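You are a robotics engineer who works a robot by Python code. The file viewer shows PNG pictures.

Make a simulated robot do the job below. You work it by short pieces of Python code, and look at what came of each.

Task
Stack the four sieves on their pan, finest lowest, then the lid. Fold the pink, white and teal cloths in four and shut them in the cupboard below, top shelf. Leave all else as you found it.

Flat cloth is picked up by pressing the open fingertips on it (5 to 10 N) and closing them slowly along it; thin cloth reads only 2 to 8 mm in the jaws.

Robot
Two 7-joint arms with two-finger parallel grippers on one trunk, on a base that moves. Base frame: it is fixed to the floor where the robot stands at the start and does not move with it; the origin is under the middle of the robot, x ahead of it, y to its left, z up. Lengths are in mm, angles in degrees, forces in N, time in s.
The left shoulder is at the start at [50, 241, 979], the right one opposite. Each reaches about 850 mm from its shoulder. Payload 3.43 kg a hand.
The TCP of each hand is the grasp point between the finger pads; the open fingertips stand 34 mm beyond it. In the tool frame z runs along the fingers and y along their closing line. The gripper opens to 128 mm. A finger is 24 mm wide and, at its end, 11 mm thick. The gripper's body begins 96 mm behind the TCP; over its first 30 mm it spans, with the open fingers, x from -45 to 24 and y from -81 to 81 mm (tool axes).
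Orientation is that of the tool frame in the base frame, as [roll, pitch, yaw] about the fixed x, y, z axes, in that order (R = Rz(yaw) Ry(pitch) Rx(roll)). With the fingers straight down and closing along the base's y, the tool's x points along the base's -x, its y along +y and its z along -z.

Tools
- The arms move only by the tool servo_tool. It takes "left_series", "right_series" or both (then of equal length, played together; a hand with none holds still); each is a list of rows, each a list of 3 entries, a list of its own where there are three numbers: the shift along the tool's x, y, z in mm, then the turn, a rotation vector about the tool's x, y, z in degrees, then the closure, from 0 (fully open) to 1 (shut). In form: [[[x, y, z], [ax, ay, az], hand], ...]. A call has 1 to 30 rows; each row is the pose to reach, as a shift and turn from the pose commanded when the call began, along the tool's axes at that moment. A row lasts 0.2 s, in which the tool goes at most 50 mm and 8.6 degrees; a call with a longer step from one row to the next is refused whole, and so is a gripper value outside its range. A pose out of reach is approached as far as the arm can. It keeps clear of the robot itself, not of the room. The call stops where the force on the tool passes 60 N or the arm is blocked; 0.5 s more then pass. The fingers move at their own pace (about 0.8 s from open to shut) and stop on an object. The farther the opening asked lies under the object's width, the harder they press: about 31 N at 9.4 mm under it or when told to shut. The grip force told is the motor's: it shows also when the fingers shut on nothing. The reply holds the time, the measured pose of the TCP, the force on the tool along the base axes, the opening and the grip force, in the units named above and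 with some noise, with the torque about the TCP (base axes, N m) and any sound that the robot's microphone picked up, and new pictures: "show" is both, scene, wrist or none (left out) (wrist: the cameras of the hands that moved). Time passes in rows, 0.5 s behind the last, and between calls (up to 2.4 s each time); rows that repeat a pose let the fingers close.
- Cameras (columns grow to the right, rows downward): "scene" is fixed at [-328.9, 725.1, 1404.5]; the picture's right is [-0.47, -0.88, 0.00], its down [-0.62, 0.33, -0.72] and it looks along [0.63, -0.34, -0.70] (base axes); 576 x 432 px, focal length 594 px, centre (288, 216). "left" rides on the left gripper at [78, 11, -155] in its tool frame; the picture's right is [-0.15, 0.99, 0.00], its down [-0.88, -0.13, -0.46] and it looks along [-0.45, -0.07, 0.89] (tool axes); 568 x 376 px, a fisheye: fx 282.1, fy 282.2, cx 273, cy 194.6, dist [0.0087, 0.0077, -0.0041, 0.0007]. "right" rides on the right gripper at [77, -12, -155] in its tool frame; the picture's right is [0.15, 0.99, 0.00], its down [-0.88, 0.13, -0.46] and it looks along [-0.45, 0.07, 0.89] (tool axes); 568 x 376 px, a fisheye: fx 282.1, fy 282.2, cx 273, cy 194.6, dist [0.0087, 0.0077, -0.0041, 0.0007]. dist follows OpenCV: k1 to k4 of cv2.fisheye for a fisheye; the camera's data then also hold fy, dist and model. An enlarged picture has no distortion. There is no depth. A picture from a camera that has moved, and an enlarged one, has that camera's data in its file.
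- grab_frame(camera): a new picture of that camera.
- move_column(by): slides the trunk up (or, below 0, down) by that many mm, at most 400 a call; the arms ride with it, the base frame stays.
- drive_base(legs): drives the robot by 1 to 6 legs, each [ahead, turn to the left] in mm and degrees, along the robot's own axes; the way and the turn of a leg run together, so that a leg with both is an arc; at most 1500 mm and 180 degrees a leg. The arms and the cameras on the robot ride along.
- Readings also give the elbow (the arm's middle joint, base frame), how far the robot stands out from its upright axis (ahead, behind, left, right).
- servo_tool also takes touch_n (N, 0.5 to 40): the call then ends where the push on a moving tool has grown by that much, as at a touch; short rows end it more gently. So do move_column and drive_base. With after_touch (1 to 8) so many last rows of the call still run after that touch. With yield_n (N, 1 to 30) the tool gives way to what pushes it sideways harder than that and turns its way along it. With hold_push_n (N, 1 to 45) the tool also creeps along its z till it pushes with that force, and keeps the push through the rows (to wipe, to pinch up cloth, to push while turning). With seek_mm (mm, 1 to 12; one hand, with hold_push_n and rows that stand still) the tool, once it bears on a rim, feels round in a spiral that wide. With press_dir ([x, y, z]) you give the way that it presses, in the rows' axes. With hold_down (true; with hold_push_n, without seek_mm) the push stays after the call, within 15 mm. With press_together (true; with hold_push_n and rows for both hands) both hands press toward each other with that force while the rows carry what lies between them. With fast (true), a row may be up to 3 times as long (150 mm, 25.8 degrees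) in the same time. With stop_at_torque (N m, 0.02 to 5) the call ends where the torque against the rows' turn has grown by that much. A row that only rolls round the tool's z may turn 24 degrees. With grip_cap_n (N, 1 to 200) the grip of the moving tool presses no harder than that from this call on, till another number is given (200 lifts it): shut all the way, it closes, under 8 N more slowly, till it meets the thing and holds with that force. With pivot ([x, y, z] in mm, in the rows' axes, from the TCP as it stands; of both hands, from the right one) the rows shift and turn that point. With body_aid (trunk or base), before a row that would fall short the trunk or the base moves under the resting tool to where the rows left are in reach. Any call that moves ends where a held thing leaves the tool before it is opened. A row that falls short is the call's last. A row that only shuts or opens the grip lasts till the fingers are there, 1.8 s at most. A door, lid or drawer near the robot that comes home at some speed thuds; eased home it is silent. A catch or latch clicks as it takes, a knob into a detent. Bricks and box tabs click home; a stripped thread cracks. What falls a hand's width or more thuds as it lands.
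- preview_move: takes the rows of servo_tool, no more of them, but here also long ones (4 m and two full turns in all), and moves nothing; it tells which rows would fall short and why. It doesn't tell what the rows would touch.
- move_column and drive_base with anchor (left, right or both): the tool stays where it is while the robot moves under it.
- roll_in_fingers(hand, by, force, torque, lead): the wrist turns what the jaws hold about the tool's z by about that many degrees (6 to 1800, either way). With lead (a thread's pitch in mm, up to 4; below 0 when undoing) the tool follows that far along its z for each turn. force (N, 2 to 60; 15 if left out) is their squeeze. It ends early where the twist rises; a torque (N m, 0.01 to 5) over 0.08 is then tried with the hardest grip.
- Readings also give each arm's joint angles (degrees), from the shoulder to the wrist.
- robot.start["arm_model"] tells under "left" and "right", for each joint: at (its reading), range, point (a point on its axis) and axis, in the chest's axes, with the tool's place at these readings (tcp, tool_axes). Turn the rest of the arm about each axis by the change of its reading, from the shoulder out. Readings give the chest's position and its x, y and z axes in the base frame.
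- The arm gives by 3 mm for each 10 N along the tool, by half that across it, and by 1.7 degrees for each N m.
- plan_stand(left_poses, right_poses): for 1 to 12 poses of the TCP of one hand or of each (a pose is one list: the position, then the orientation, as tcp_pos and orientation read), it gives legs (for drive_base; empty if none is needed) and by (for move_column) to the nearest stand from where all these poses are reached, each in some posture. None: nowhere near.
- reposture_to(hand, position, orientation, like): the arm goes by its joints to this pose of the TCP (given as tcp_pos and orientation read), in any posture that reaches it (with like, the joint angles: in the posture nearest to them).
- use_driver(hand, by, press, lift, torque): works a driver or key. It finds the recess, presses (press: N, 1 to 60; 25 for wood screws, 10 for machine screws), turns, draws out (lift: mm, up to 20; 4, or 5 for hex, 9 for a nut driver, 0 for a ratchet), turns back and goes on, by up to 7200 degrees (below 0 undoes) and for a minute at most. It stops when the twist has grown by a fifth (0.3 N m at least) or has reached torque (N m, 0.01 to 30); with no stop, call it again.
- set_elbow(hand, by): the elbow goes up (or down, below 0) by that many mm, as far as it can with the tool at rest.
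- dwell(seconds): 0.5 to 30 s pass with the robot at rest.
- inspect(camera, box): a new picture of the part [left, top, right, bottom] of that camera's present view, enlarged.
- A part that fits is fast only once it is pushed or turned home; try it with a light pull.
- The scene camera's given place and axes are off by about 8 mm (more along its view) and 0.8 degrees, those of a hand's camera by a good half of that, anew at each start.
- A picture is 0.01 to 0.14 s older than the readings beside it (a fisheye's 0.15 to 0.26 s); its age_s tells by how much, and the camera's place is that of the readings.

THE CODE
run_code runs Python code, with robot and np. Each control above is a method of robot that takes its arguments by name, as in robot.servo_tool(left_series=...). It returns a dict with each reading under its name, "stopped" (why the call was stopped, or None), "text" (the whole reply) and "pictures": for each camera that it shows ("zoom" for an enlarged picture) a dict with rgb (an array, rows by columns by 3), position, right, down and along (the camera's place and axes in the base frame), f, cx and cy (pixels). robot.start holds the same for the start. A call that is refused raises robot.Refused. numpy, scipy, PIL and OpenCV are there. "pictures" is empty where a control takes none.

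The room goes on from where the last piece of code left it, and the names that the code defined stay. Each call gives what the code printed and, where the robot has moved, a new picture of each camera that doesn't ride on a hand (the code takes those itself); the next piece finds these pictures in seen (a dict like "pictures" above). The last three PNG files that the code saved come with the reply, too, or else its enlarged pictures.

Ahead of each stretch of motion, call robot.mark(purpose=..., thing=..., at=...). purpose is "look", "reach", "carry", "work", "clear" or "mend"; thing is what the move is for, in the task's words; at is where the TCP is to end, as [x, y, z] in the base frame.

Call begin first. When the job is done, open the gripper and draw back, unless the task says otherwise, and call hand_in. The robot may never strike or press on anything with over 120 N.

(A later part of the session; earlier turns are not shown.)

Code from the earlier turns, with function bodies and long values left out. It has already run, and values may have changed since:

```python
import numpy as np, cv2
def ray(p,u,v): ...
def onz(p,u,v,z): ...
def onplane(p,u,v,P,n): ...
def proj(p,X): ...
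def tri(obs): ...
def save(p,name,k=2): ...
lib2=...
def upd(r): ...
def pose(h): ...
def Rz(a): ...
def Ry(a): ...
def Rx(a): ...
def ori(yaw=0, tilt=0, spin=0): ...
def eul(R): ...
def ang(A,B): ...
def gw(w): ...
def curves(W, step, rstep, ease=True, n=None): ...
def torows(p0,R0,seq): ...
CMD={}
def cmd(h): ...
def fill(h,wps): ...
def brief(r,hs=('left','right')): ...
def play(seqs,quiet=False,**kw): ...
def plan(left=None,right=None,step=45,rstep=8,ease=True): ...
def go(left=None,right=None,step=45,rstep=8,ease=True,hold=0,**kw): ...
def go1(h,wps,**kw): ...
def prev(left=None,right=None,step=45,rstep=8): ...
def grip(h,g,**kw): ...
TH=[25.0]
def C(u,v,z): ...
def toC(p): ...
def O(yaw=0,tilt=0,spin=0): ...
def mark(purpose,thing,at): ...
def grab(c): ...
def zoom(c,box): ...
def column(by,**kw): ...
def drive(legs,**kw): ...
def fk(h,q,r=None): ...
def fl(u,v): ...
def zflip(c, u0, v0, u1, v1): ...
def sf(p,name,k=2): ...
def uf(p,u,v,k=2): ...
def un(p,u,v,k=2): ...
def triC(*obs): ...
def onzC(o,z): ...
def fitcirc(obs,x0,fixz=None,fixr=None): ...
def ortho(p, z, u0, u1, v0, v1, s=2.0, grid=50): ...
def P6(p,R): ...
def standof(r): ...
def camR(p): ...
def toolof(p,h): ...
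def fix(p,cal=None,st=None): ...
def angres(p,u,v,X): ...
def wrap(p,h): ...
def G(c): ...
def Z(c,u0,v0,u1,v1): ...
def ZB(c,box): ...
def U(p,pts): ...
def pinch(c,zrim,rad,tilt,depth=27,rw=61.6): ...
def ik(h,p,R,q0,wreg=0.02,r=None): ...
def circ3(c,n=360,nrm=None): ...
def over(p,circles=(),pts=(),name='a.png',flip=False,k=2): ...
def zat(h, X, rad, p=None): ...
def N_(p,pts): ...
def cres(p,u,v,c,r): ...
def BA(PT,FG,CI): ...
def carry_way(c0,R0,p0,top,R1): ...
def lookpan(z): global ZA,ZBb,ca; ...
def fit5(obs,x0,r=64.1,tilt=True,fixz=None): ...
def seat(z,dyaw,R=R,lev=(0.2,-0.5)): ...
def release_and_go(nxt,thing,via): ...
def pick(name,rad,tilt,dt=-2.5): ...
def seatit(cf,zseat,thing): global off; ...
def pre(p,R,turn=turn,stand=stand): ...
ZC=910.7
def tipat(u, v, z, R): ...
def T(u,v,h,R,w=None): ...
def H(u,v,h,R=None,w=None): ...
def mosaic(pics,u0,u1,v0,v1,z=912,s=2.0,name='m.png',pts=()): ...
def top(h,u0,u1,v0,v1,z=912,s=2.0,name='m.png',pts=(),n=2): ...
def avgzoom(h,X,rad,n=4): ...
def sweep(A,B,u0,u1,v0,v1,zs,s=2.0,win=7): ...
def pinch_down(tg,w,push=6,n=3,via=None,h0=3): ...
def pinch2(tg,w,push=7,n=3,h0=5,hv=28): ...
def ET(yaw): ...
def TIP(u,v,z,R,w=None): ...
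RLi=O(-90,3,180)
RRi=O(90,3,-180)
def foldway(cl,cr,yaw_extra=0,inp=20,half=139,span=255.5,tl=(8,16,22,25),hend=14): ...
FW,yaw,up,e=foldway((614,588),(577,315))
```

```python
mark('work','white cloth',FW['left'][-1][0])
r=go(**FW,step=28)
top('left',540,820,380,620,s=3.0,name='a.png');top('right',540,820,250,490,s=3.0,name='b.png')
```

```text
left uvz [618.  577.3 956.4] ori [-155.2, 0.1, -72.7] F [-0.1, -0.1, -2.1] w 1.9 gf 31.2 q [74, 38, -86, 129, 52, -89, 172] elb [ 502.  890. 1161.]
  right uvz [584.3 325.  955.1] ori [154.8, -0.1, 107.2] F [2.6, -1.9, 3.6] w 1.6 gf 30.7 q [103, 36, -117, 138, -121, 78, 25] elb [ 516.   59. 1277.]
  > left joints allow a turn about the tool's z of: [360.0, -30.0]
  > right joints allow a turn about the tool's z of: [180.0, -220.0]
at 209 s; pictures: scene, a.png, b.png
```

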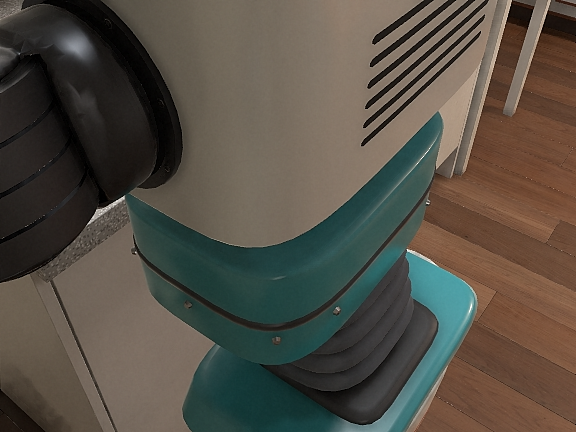

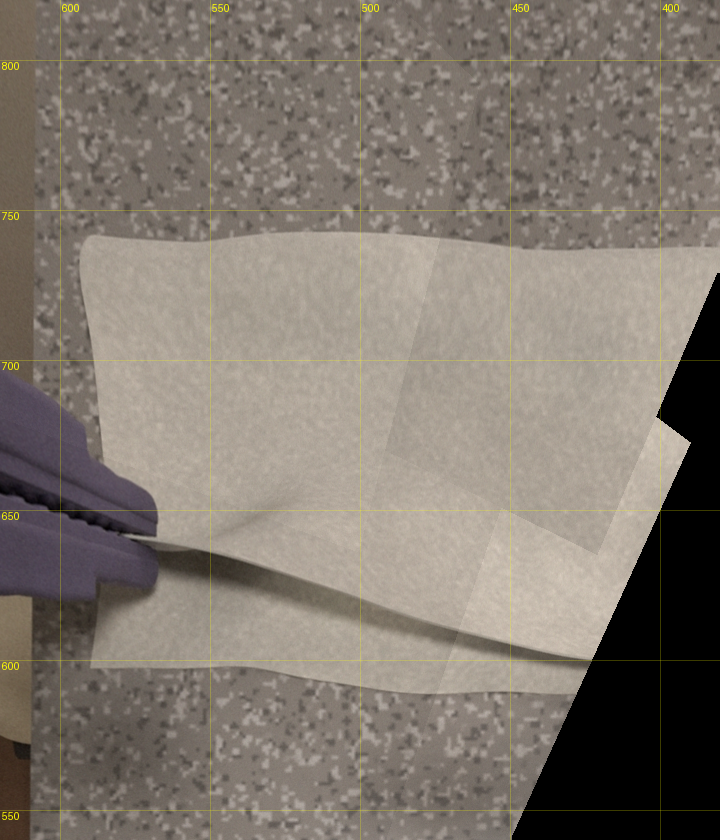

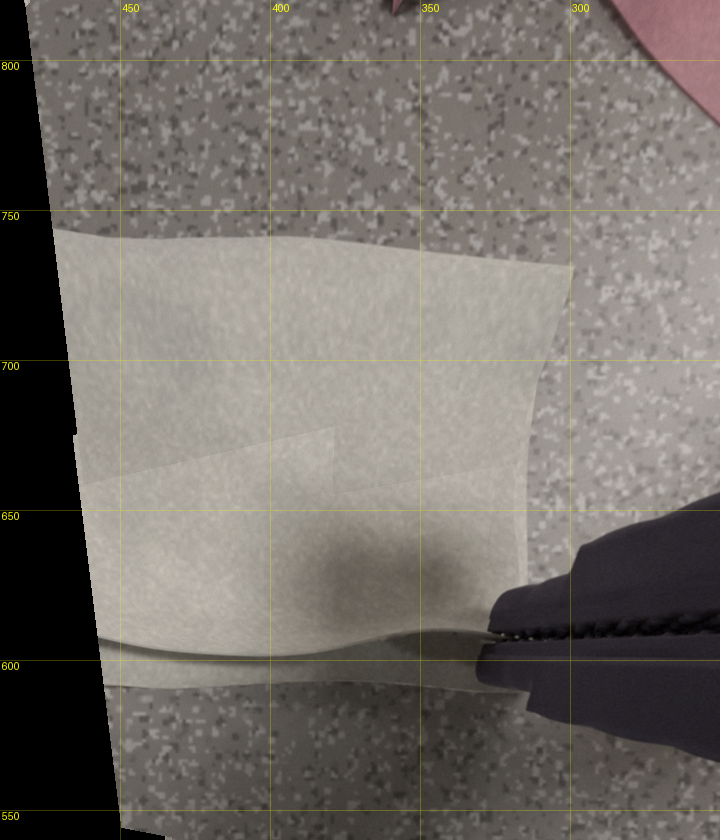

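```python
Rl=cmd('left')[1];Rr=cmd('right')[1]
Wl=[H(614,579,13,Rl,0)];Wr=[H(600,324,13,Rr,0)]
r=prev(left=Wl,right=Wr)
mark('work','white cloth',Wl[-1][0])
r=go(left=Wl,right=Wr,step=12)
top('left',540,820,380,620,s=3.0,name='a.png');save(G('left'),'b.png',2);save(G('right'),'c.png',2)
```

```text
1 rows: every row is in reach
  left uvz [600.  581.2 955.6] ori [-155.2, 0.1, -72.7] F [0.4, 0.4, -3.2] w 1.9 gf 31.3 q [69, 39, -82, 133, 49, -93, 172] elb [ 494.  893. 1141.]
  right uvz [586.7 325.3 954.2] ori [154.8, -0.1, 107.2] F [2.9, -1.8, 3.7] w 1.6 gf 31.1 q [102, 36, -117, 137, -122, 78, 24] elb [ 517.   60. 1277.]
  > left joints allow a turn about the tool's z of: [360.0, -20.0]
  > right joints allow a turn about the tool's z of: [180.0, -220.0]
at 210 s; pictures: scene, a.png, b.png, c.png
```

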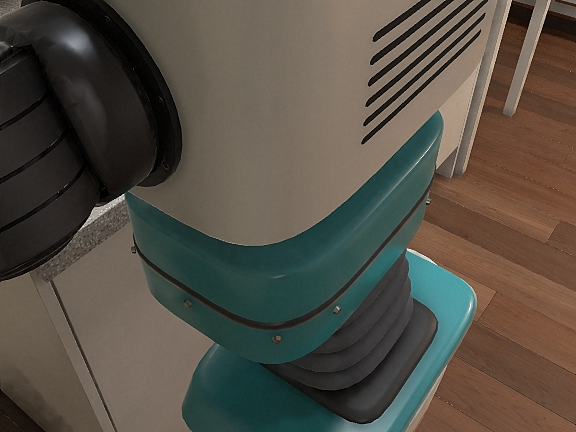

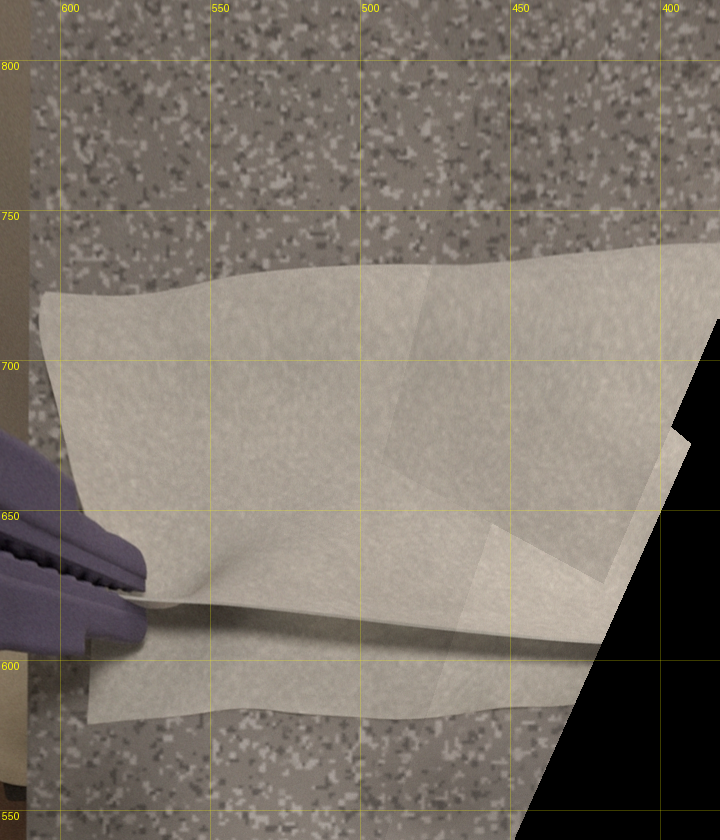

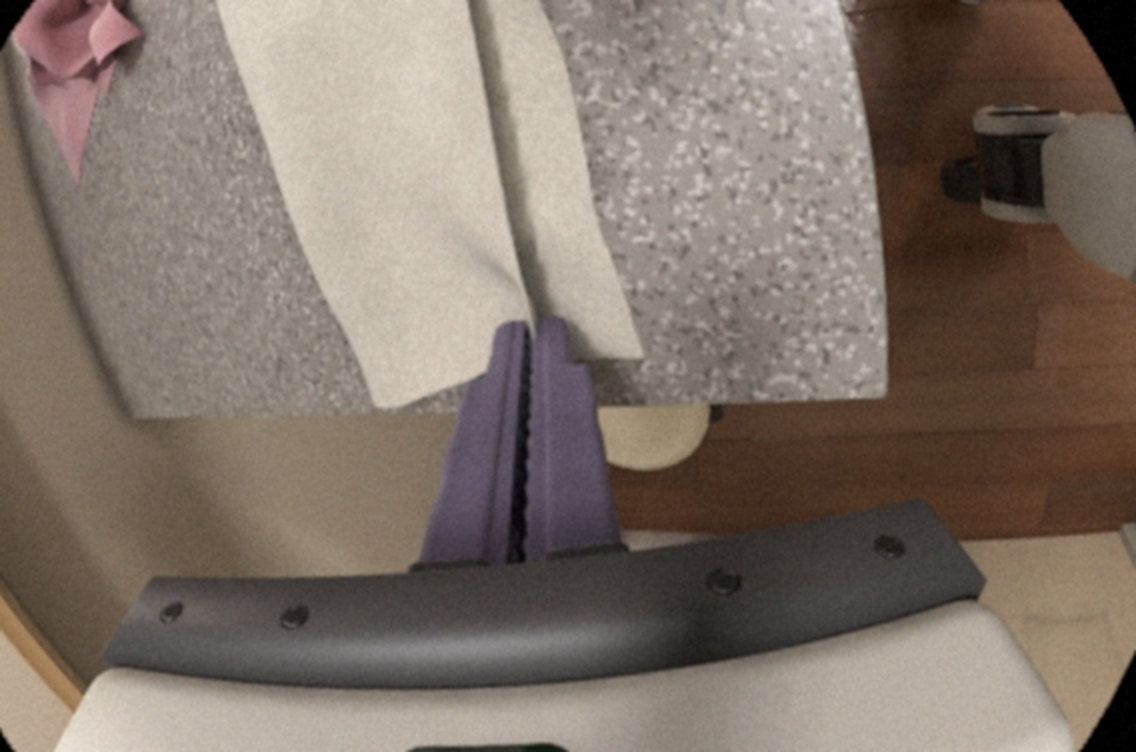

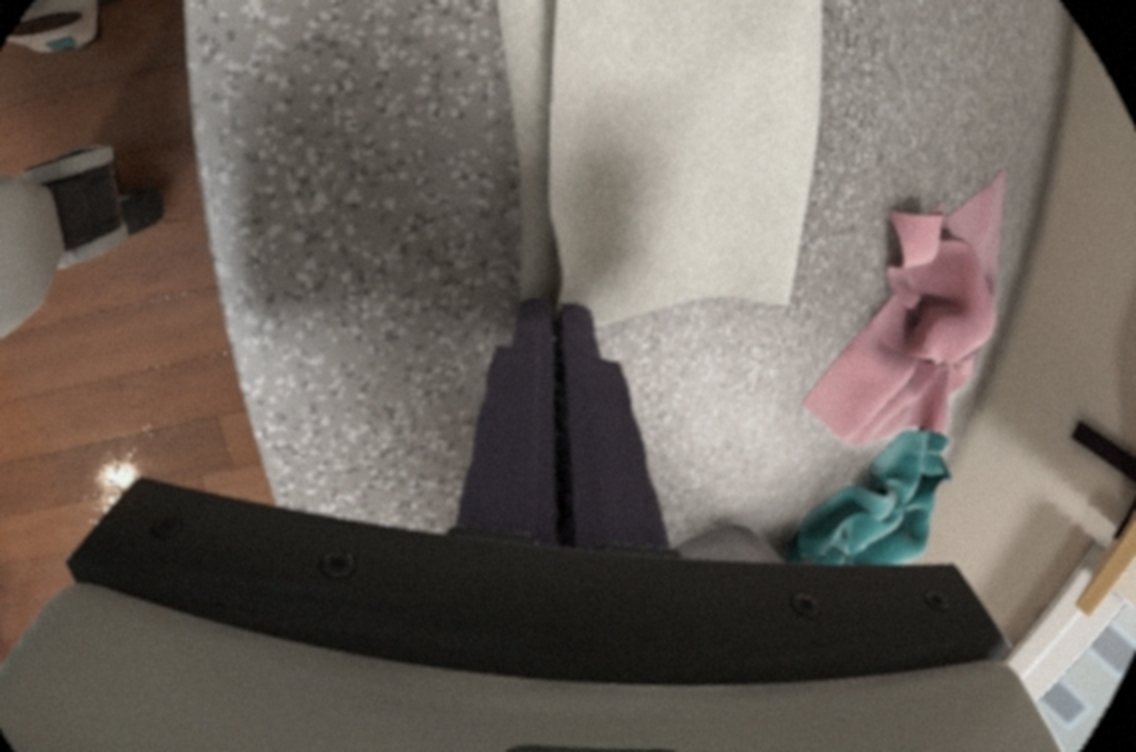

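```python
RN=O(0,6);RF=O(0,-6,-180)
Wl=[H(612,579,15,Rl,20),H(590,582,34,Rl,26),H(600,570,95,O(-4,14,55),50),H(612,530,130,O(0,8,10),80)]
Wr=[H(598,324,15,Rr,20),H(576,327,34,Rr,26),H(620,330,95,O(-4,10,-120),50),H(690,345,130,O(0,0,-160),80)]
r=prev(left=Wl,right=Wr)
if 'every row' in r['text']:
    mark('clear','white cloth',Wl[-1][0])
    S=plan(Wl[1:],Wr[1:],step=30)
    for h,w in(('left',Wl),('right',Wr)):
        S[h]=[w[0],w[0]]+[(p,R,min(g,gw(20))) for p,R,g in S[h]]
    r=play(S)
    top('left',540,800,280,640,s=2.5,name='a.png');top('right',540,800,280,640,s=2.5,name='b.png')
```

```text
12 rows: every row is in reach
  left uvz [ 607.2  529.6 1074.8] ori [-178.6, 7.7, -144.8] F [0.2, 0.6, -2.4] w 79.7 gf 0.0 q [93, 24, -78, 111, 90, -100, 96] elb [ 546.  823. 1251.]
  right uvz [ 690.2  345.1 1074.5] ori [179.8, -0.3, 44.7] F [2.4, -2.5, 0.5] w 80.3 gf 0.2 q [109, 30, -101, 92, -74, 87, 41] elb [ 525.   93. 1315.]
  > left joints allow a turn about the tool's z of: [260.0, -70.0]
  > right joints allow a turn about the tool's z of: [150.0, -210.0]
at 214 s; pictures: scene, a.png, b.png
```

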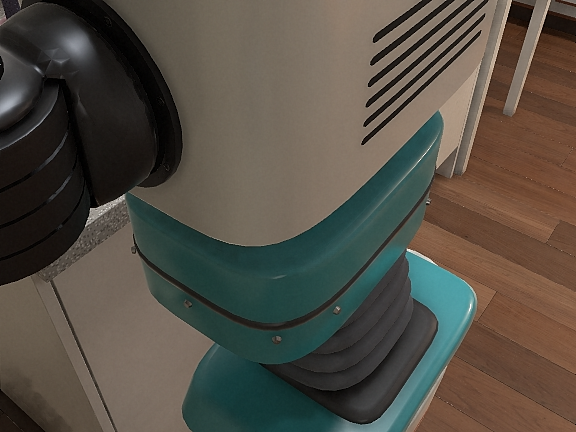

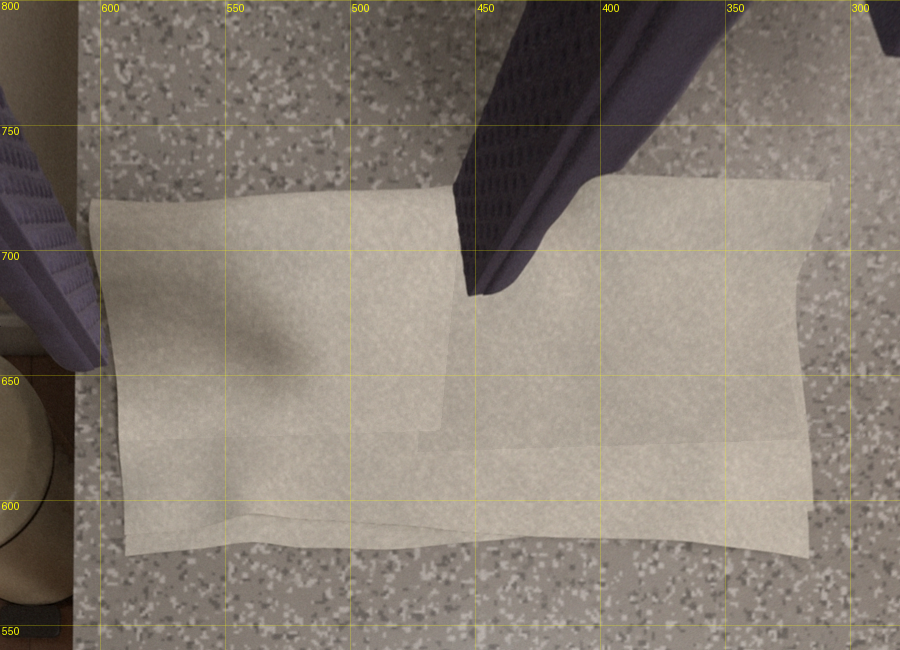

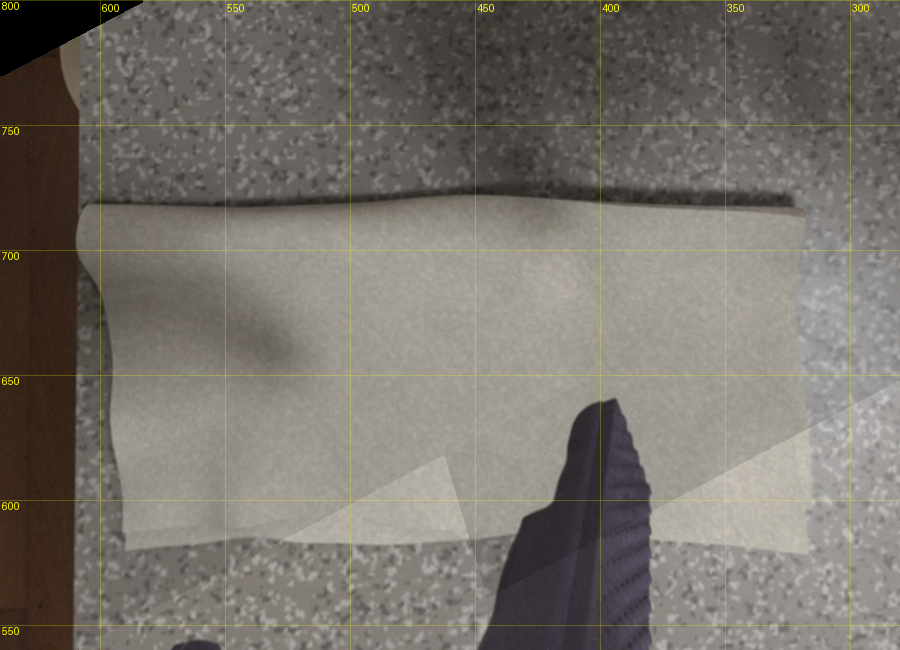

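```python
W=84
Wl=[H(607,465,70,RN,W),H(607,454,28,RN,W),H(607,454,7,RN,W)]
Wr=[H(698,440,70,RF,W),H(697,457,28,RF,W),H(697,457,7,RF,W)]
r=prev(left=Wl,right=Wr)
if 'every row' in r['text']:
    mark('reach','white cloth',Wl[-1][0])
    r=go(left=Wl,right=Wr,step=30)
    n=7
    S={h:[(*cmd(h),gw(W))]*4+[(*cmd(h),gw(W*(1-(i+1)/n))) for i in range(n)]+[(*cmd(h),1.0)] for h in('left','right')}
    mark('work','white cloth',Wl[-1][0])
    r=play(S,hold_push_n=8)
    for h in S:
        p,R=pose(h);CMD[h]=(p+R[:,2]*0.3*8,R)
    sf(G('left'),'a.png');save(G('right'),'b.png',2);top('left',540,800,280,640,s=2.5,name='c.png')
```

```text
6 rows: every row is in reach
  left uvz [603.9 453.8 951.3] ori [179.9, 5.9, -154.9] F [0.3, 1.1, -1.5] w 83.7 gf 0.0 q [83, 11, -90, 102, 77, -89, 90] elb [ 563.  754. 1191.]
  right uvz [701.4 456.7 950.6] ori [179.9, 5.7, 24.8] F [3.5, -2.6, 1.7] w 83.7 gf 0.1 q [94, 8, -105, 71, -75, 80, 61] elb [ 570.  208. 1248.]
  > left joints allow a turn about the tool's z of: [260.0, -90.0]
  > right joints allow a turn about the tool's z of: [130.0, -230.0]
  left uvz [605.1 454.1 947.3] ori [-179.9, 6.0, -154.7] F [1.5, 2.9, 6.2] w 3.1 gf 31.2 q [82, 11, -90, 101, 76, -89, 90] elb [ 562.  754. 1188.]
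  right uvz [700.4 457.  946.8] ori [179.7, 5.7, 24.6] F [3.2, -2.3, 8.0] w 4.7 gf 7.2 q [94, 7, -106, 71, -75, 79, 61] elb [ 570.  209. 1246.]
  > left joints allow a turn about the tool's z of: [260.0, -90.0]
  > right joints allow a turn about the tool's z of: [110.0, -230.0]
at 227 s; pictures: scene, a.png, b.png, c.png
```

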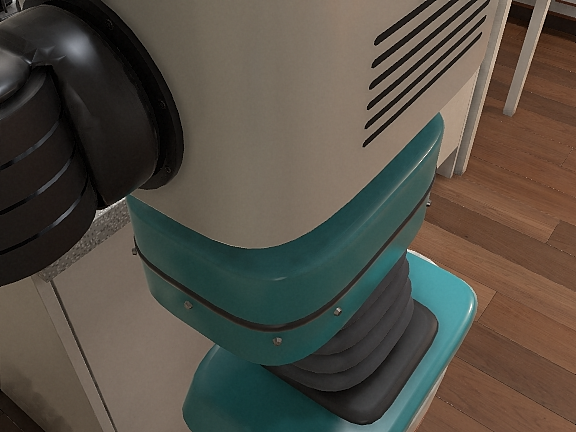

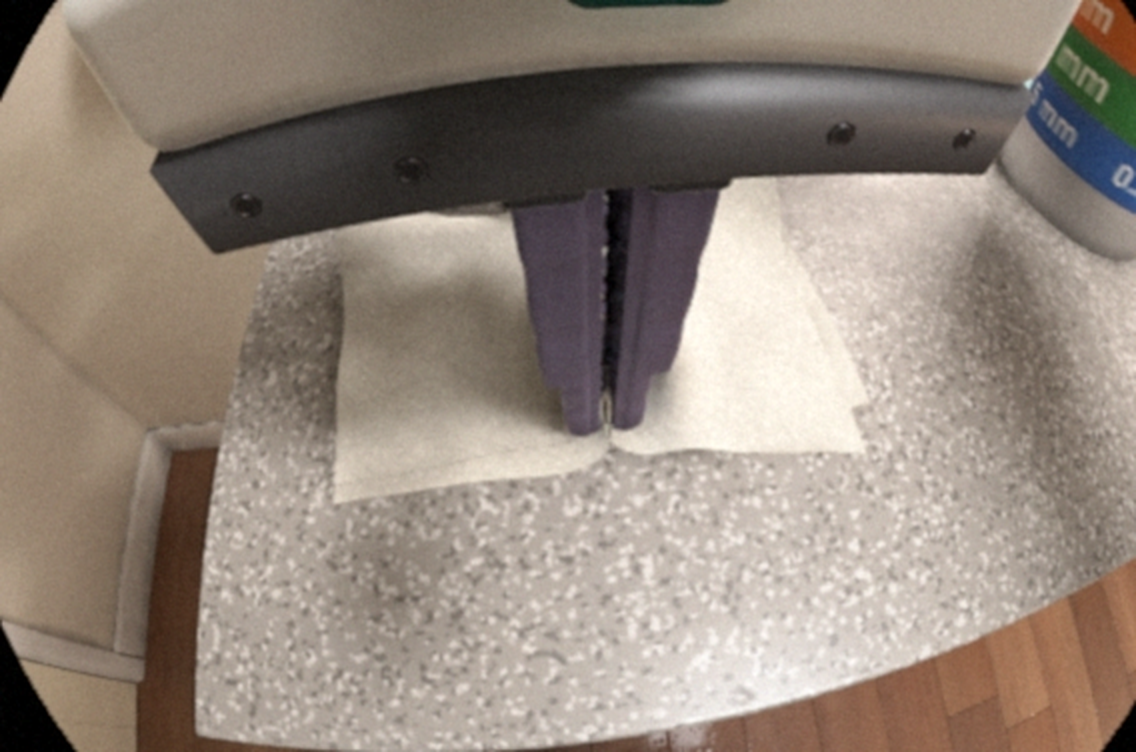

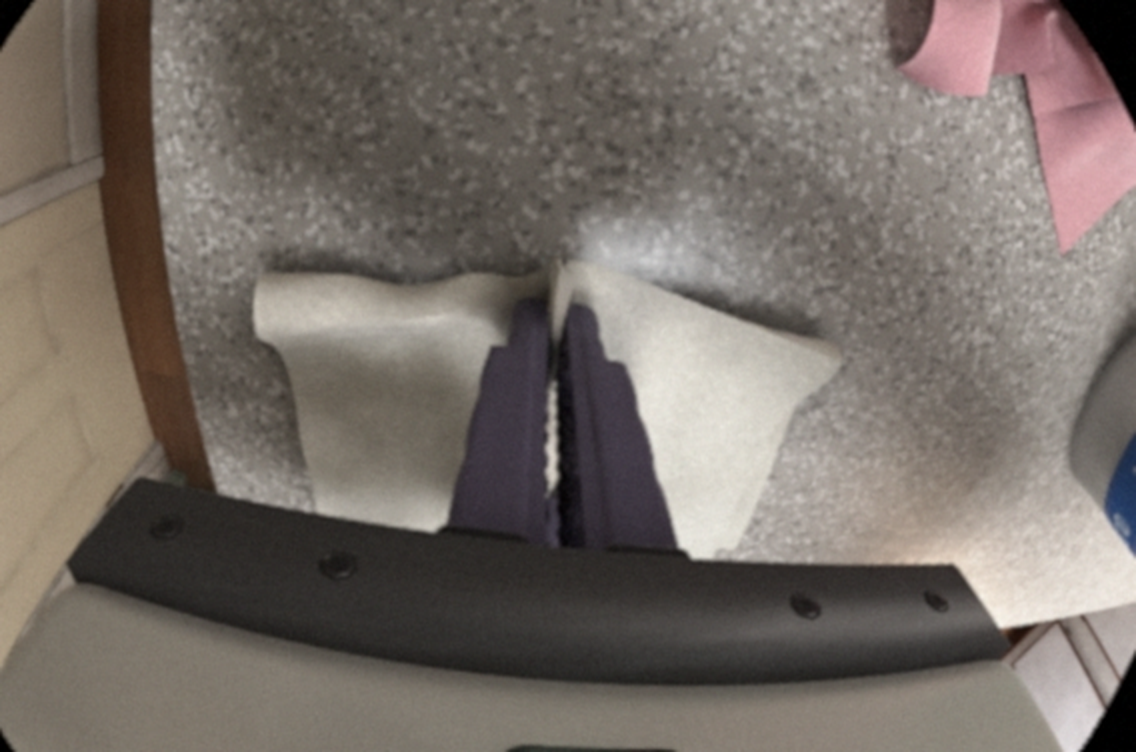

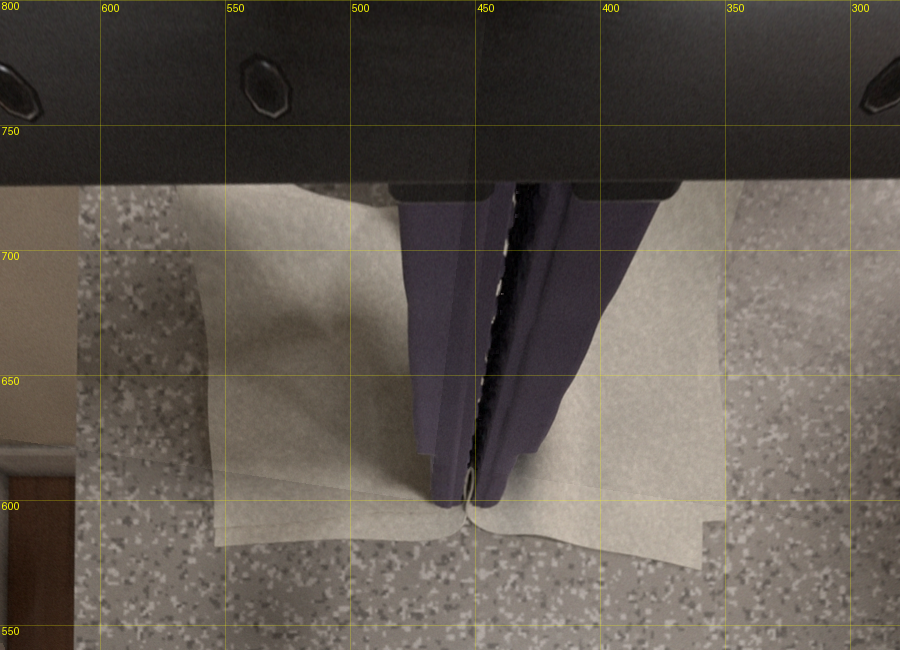

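```python
def pair(u,v,h,yaw=0,tilt=0,w=0,sp=90,d=(0,0,0)):
    M=Rz(TH[0])@Ry(-tilt)@Rz(yaw)@Rz(-TH[0]);out={}
    for hd,R0,s in(('left',RN,-1),('right',RF,1)):
        R=M@R0;out[hd]=(C(u,v,ZC+h)+M@C(s*sp/2,0,0)-34*R[:,2],R,gw(w))
    return out
def pairs(*L):
    P=[pair(*a) for a in L];return {h:[p[h] for p in P] for h in('left','right')}
for h in('left','right'):
    p,R=pose(h);print(toC(p+34*R[:,2]))
PW=pairs((652,455,60,0),(652,445,120,-20),(665,370,125,-75),(665,320,112,-90))
r=prev(**PW)
PW2=pairs((652,455,60,0),(652,445,120,-20),(665,370,125,-75),(665,320,112,-90),(648,300,80,-90,6),(610,280,42,-90,15),(565,260,14,-90,24))
r=prev(**PW2)
```

```text
[608.7 454.1 913.5]
[697.  456.9 913. ]
14 rows: every row is in reach
18 rows: right hand would fall short: row 18 (row 18: joint 4 at its end (1 is at the shoulder); short by 15.0 mm and 2.0 degrees; the last pose is in reach with the trunk moved by -200.0 mm; with body_aid the robot looks for a place from which the rows are in reach)
at 227 s; pictures: scene
```

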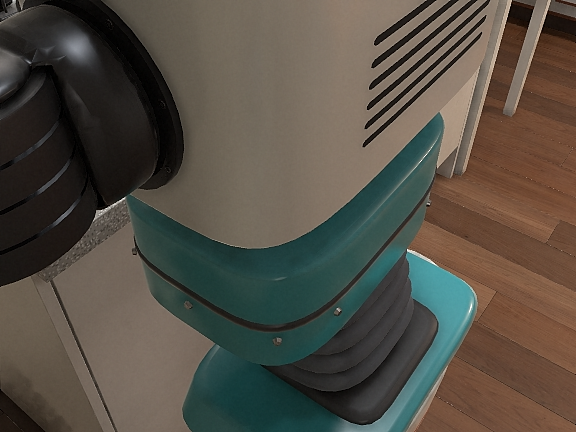

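```python
PW=pairs((653,455,55,0),(653,448,118,-15),(668,385,124,-70),(672,340,120,-90))
mark('carry','white cloth',PW['right'][-1][0])
r=go(**PW,step=32)
save(G('left'),'a.png',2);save(G('right'),'b.png',2)
```

```text
left uvz [ 670.7  387.8 1061.1] ori [-179.8, 5.9, 115.0] F [1.2, 0.2, -1.0] w 3.1 gf 31.7 q [91, -1, -78, 72, 89, -95, -16] elb [ 567.  688. 1239.]
  right uvz [ 674.   290.8 1064.3] ori [179.5, 6.0, -64.8] F [2.3, 0.8, 0.0] w 2.8 gf 31.3 q [115, 42, -110, 99, -68, 79, 143] elb [ 484.   36. 1324.]
  > left joints allow a turn about the tool's z of: [150.0, -190.0]
  > right joints allow a turn about the tool's z of: [30.0, -320.0]
at 231 s; pictures: scene, a.png, b.png
```

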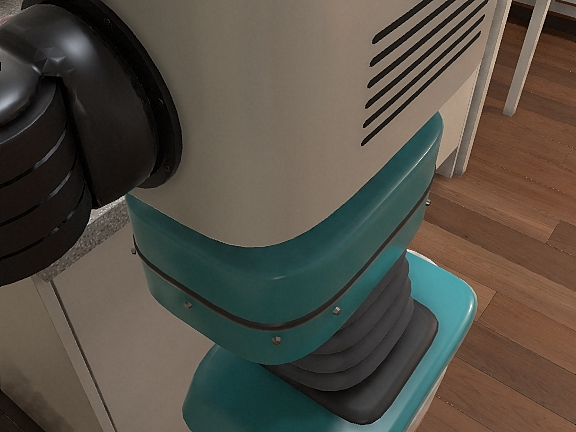

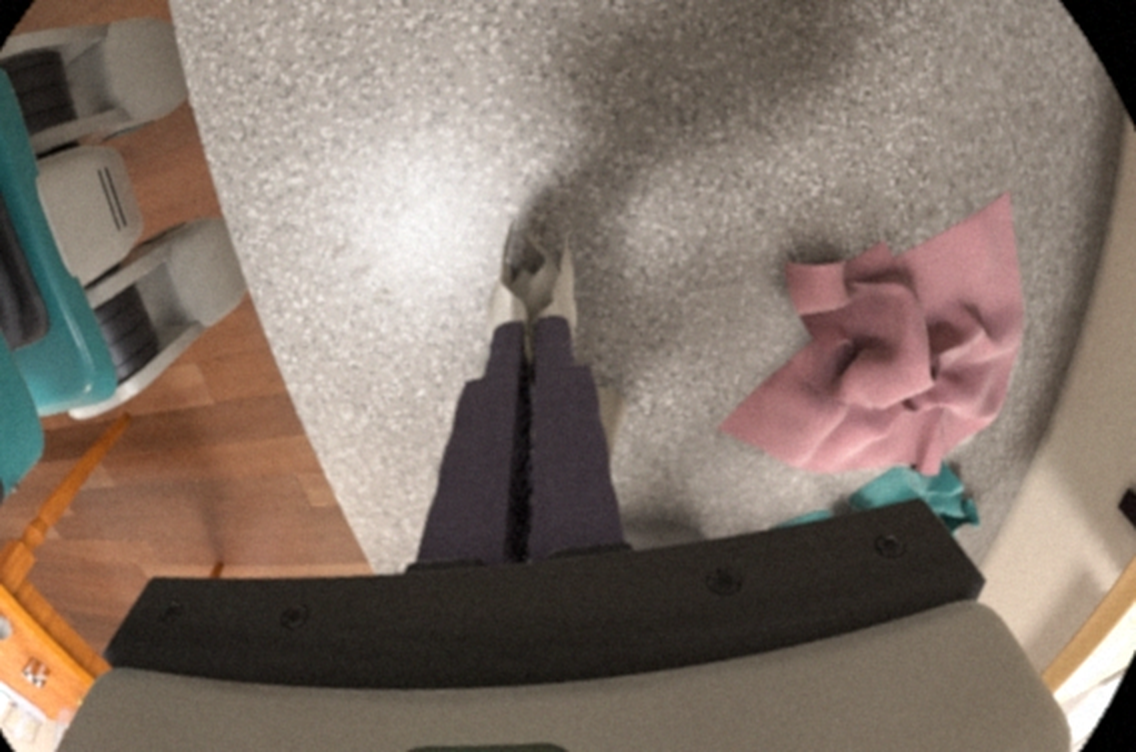

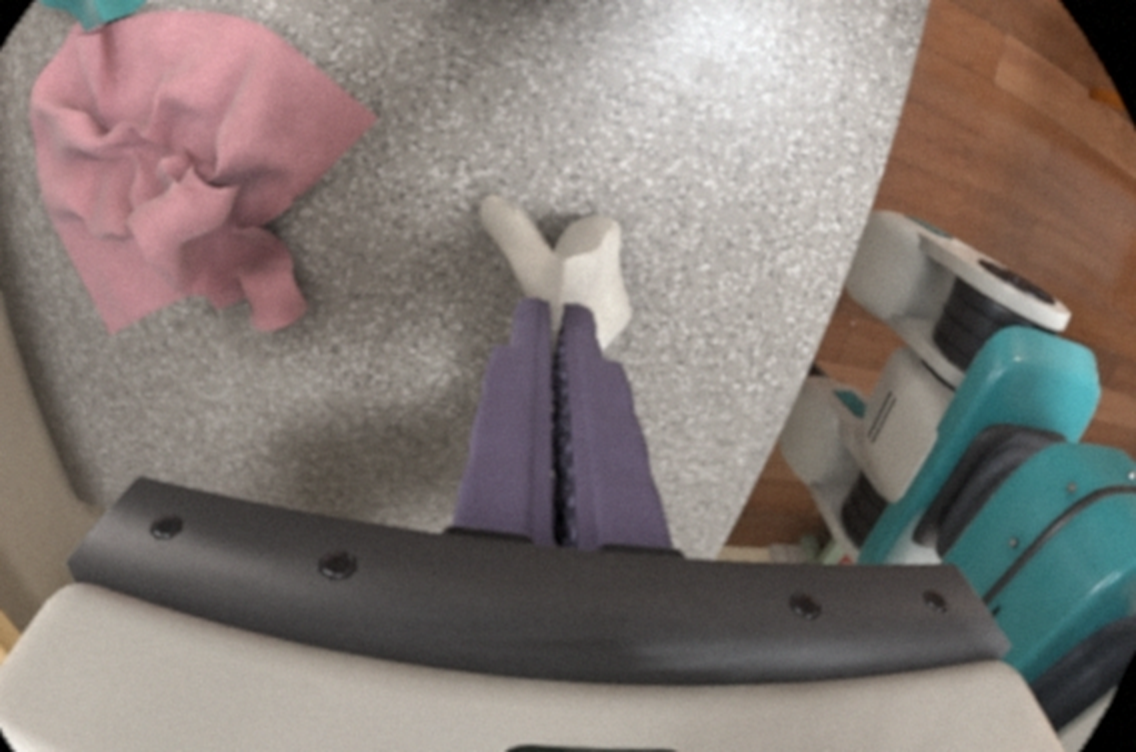

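```python
PW=pairs((705,345,114,-90,14),(684,346,86,-90,18),(648,348,56,-90,21),(614,350,29,-90,24),(588,352,14,-90,26))
r=prev(**PW)
if 'every row' in r['text']:
    mark('work','white cloth',PW['right'][-1][0])
    r=go(**PW,step=20)
    save(G('left'),'a.png',2);save(G('right'),'b.png',2)
```

```text
7 rows: every row is in reach
  left uvz [572.3 400.2 954. ] ori [153.7, 5.2, 112.1] F [3.8, 2.3, 3.8] w 3.4 gf 31.4 q [85, 2, -98, 114, 55, -88, 22] elb [ 567.  707. 1200.]
  right uvz [576.6 302.6 955.6] ori [-154.1, 5.3, -62.0] F [0.7, -1.7, 4.0] w 2.8 gf 31.2 q [60, 56, -76, 143, -133, 86, 172] elb [ 427.  -18. 1142.]
  > left joints allow a turn about the tool's z of: [210.0, -180.0]
  > right joints allow a turn about the tool's z of: [0.0, -360.0]
at 234 s; pictures: scene, a.png, b.png
```

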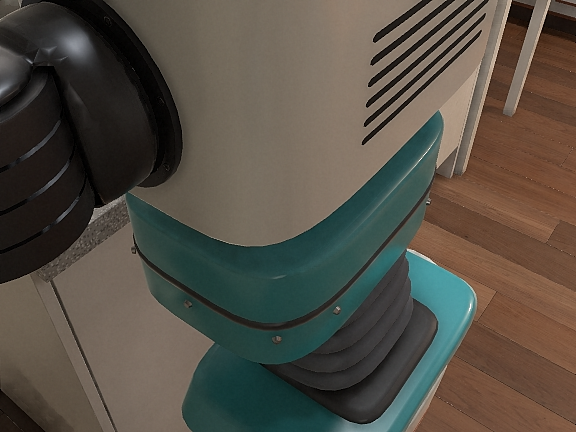

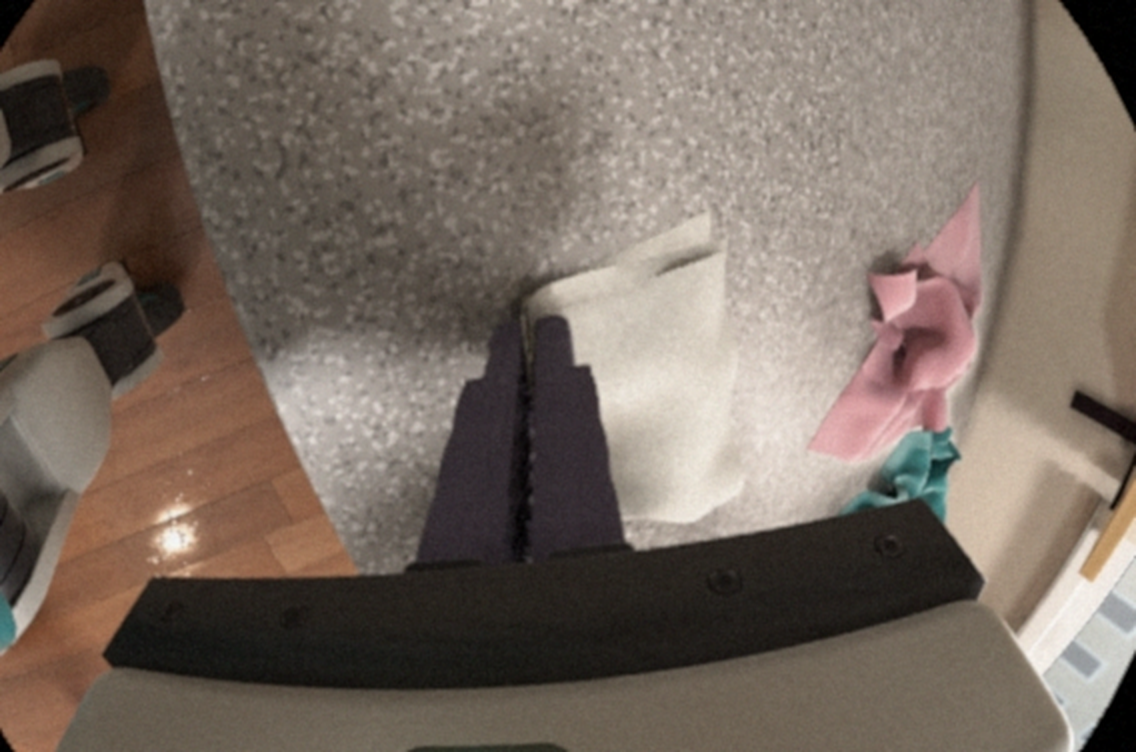

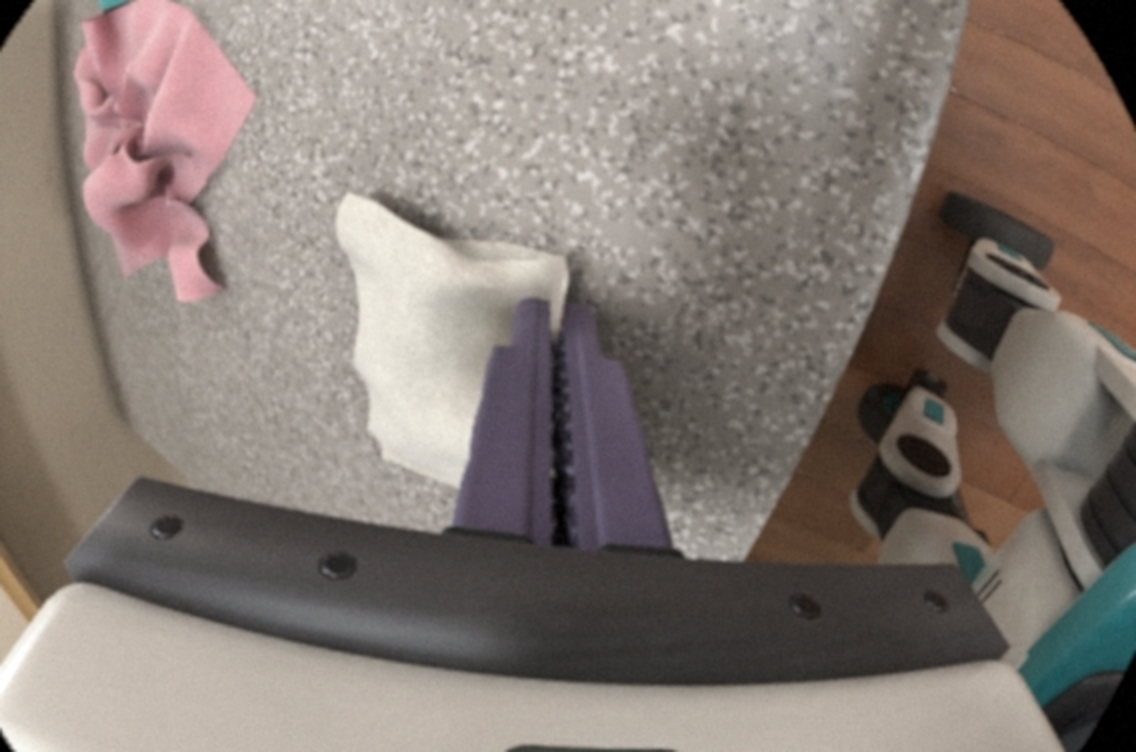

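```python
PW=pairs((586,352,16,-90,25,22),(566,352,36,-90,16,28),(566,352,70,-90,8,34))
PW['left'].append(H(600,470,120,O(0,4,-60),40));PW['right'].append(H(590,290,115,O(0,4,125),60))
r=prev(**PW)
if 'every row' in r['text']:
    mark('clear','white cloth',PW['right'][-1][0])
    S=plan(PW['left'][1:],PW['right'][1:],step=28)
    for h in S: S[h]=[PW[h][0]]*2+[(p,R,min(g,gw(22))) for p,R,g in S[h]]
    r=play(S)
    top('left',480,760,240,480,s=2.5,name='a.png');top('right',480,760,240,480,s=2.5,name='b.png');save(G('left'),'c.png',2)
```

```text
9 rows: every row is in reach
  left uvz [ 596.5  469.6 1061.8] ori [176.4, 1.7, 144.9] F [1.7, 0.0, -1.6] w 39.4 gf 0.0 q [91, 12, -78, 103, 89, -101, 29] elb [ 563.  763. 1239.]
  right uvz [ 589.4  288.4 1059.2] ori [-176.6, -2.0, -29.7] F [2.8, -2.1, 1.4] w 62.6 gf 0.1 q [87, 48, -73, 123, -87, 102, 129] elb [ 481.   10. 1223.]
  > left joints allow a turn about the tool's z of: [200.0, -140.0]
  > right joints allow a turn about the tool's z of: [40.0, -300.0]
at 237 s; pictures: scene, a.png, b.png, c.png
```

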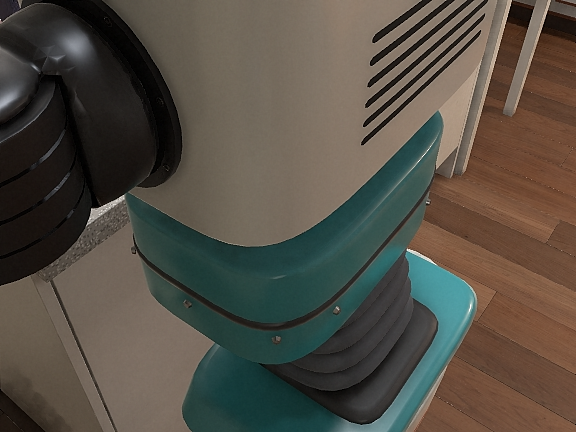

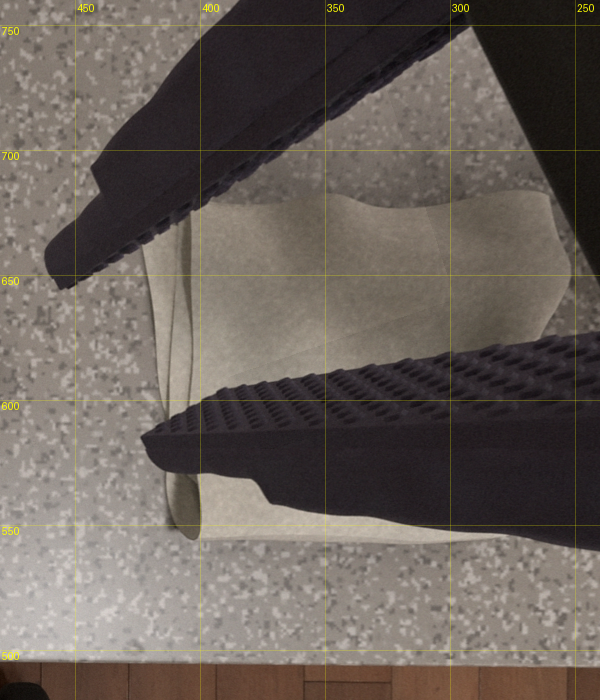

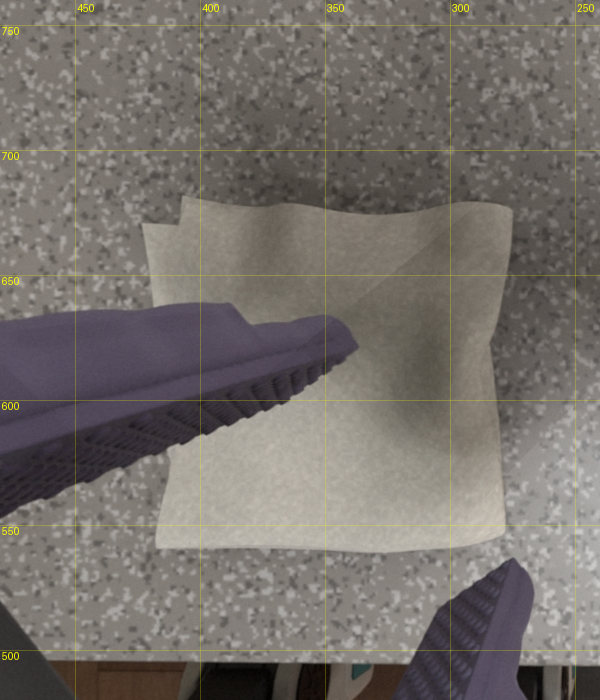

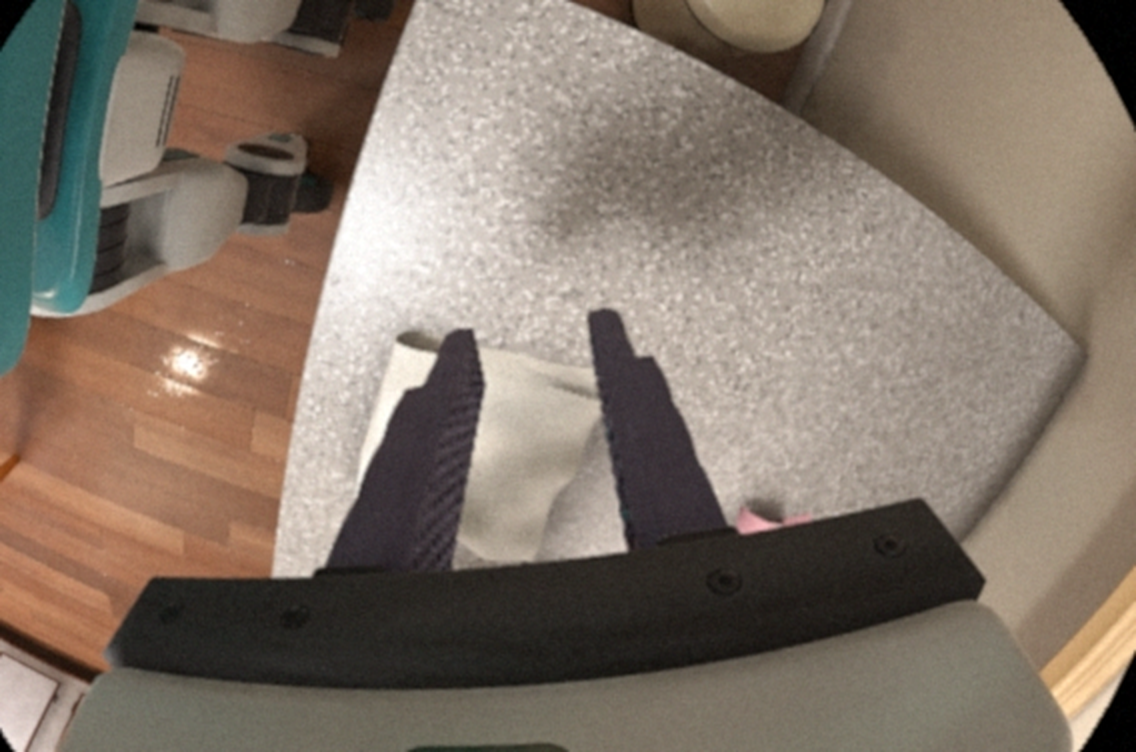

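```python
RS=O(0,7,175)
Wr=[H(598,303,50,O(0,6,160),10),H(600,305,20,RS,0),H(600,305,7,RS,0)]
Wl=[H(660,460,125,O(0,6,-35),30),H(710,440,128,O(0,8,-15),20),H(730,430,130,O(0,10,-10),10)]
r=prev(left=Wl,right=Wr)
Wr2=[H(566,230,7,RS,0),H(549,140,7,RS,0),H(545,40,7,RS,0),H(527,-24,7,RS,0)]
r2=prev(right=Wr+Wr2)
if 'every row' in r['text'] and 'every row' in r2['text']:
    mark('reach','white cloth',Wr[-1][0])
    r=go(left=Wl,right=Wr,step=32,hold=1)
    sf(G('left'),'a.png');save(G('right'),'b.png',2)
```

```text
9 rows: every row is in reach
16 rows: every row is in reach
  left uvz [ 723.   429.6 1071.1] ori [177.9, 9.8, -165.6] F [0.8, 1.8, -2.7] w 10.2 gf 0.1 q [93, 1, -80, 72, 81, -96, 59] elb [ 566.  701. 1251.]
  right uvz [597.2 304.4 951. ] ori [-179.4, -6.9, 20.2] F [3.2, -1.9, 2.8] w 0.0 gf 24.2 q [75, 47, -83, 124, -106, 90, 81] elb [ 481.   16. 1176.]
  > left joints allow a turn about the tool's z of: [230.0, -110.0]
  > right joints allow a turn about the tool's z of: [90.0, -250.0]
at 239 s; pictures: scene, a.png, b.png
```

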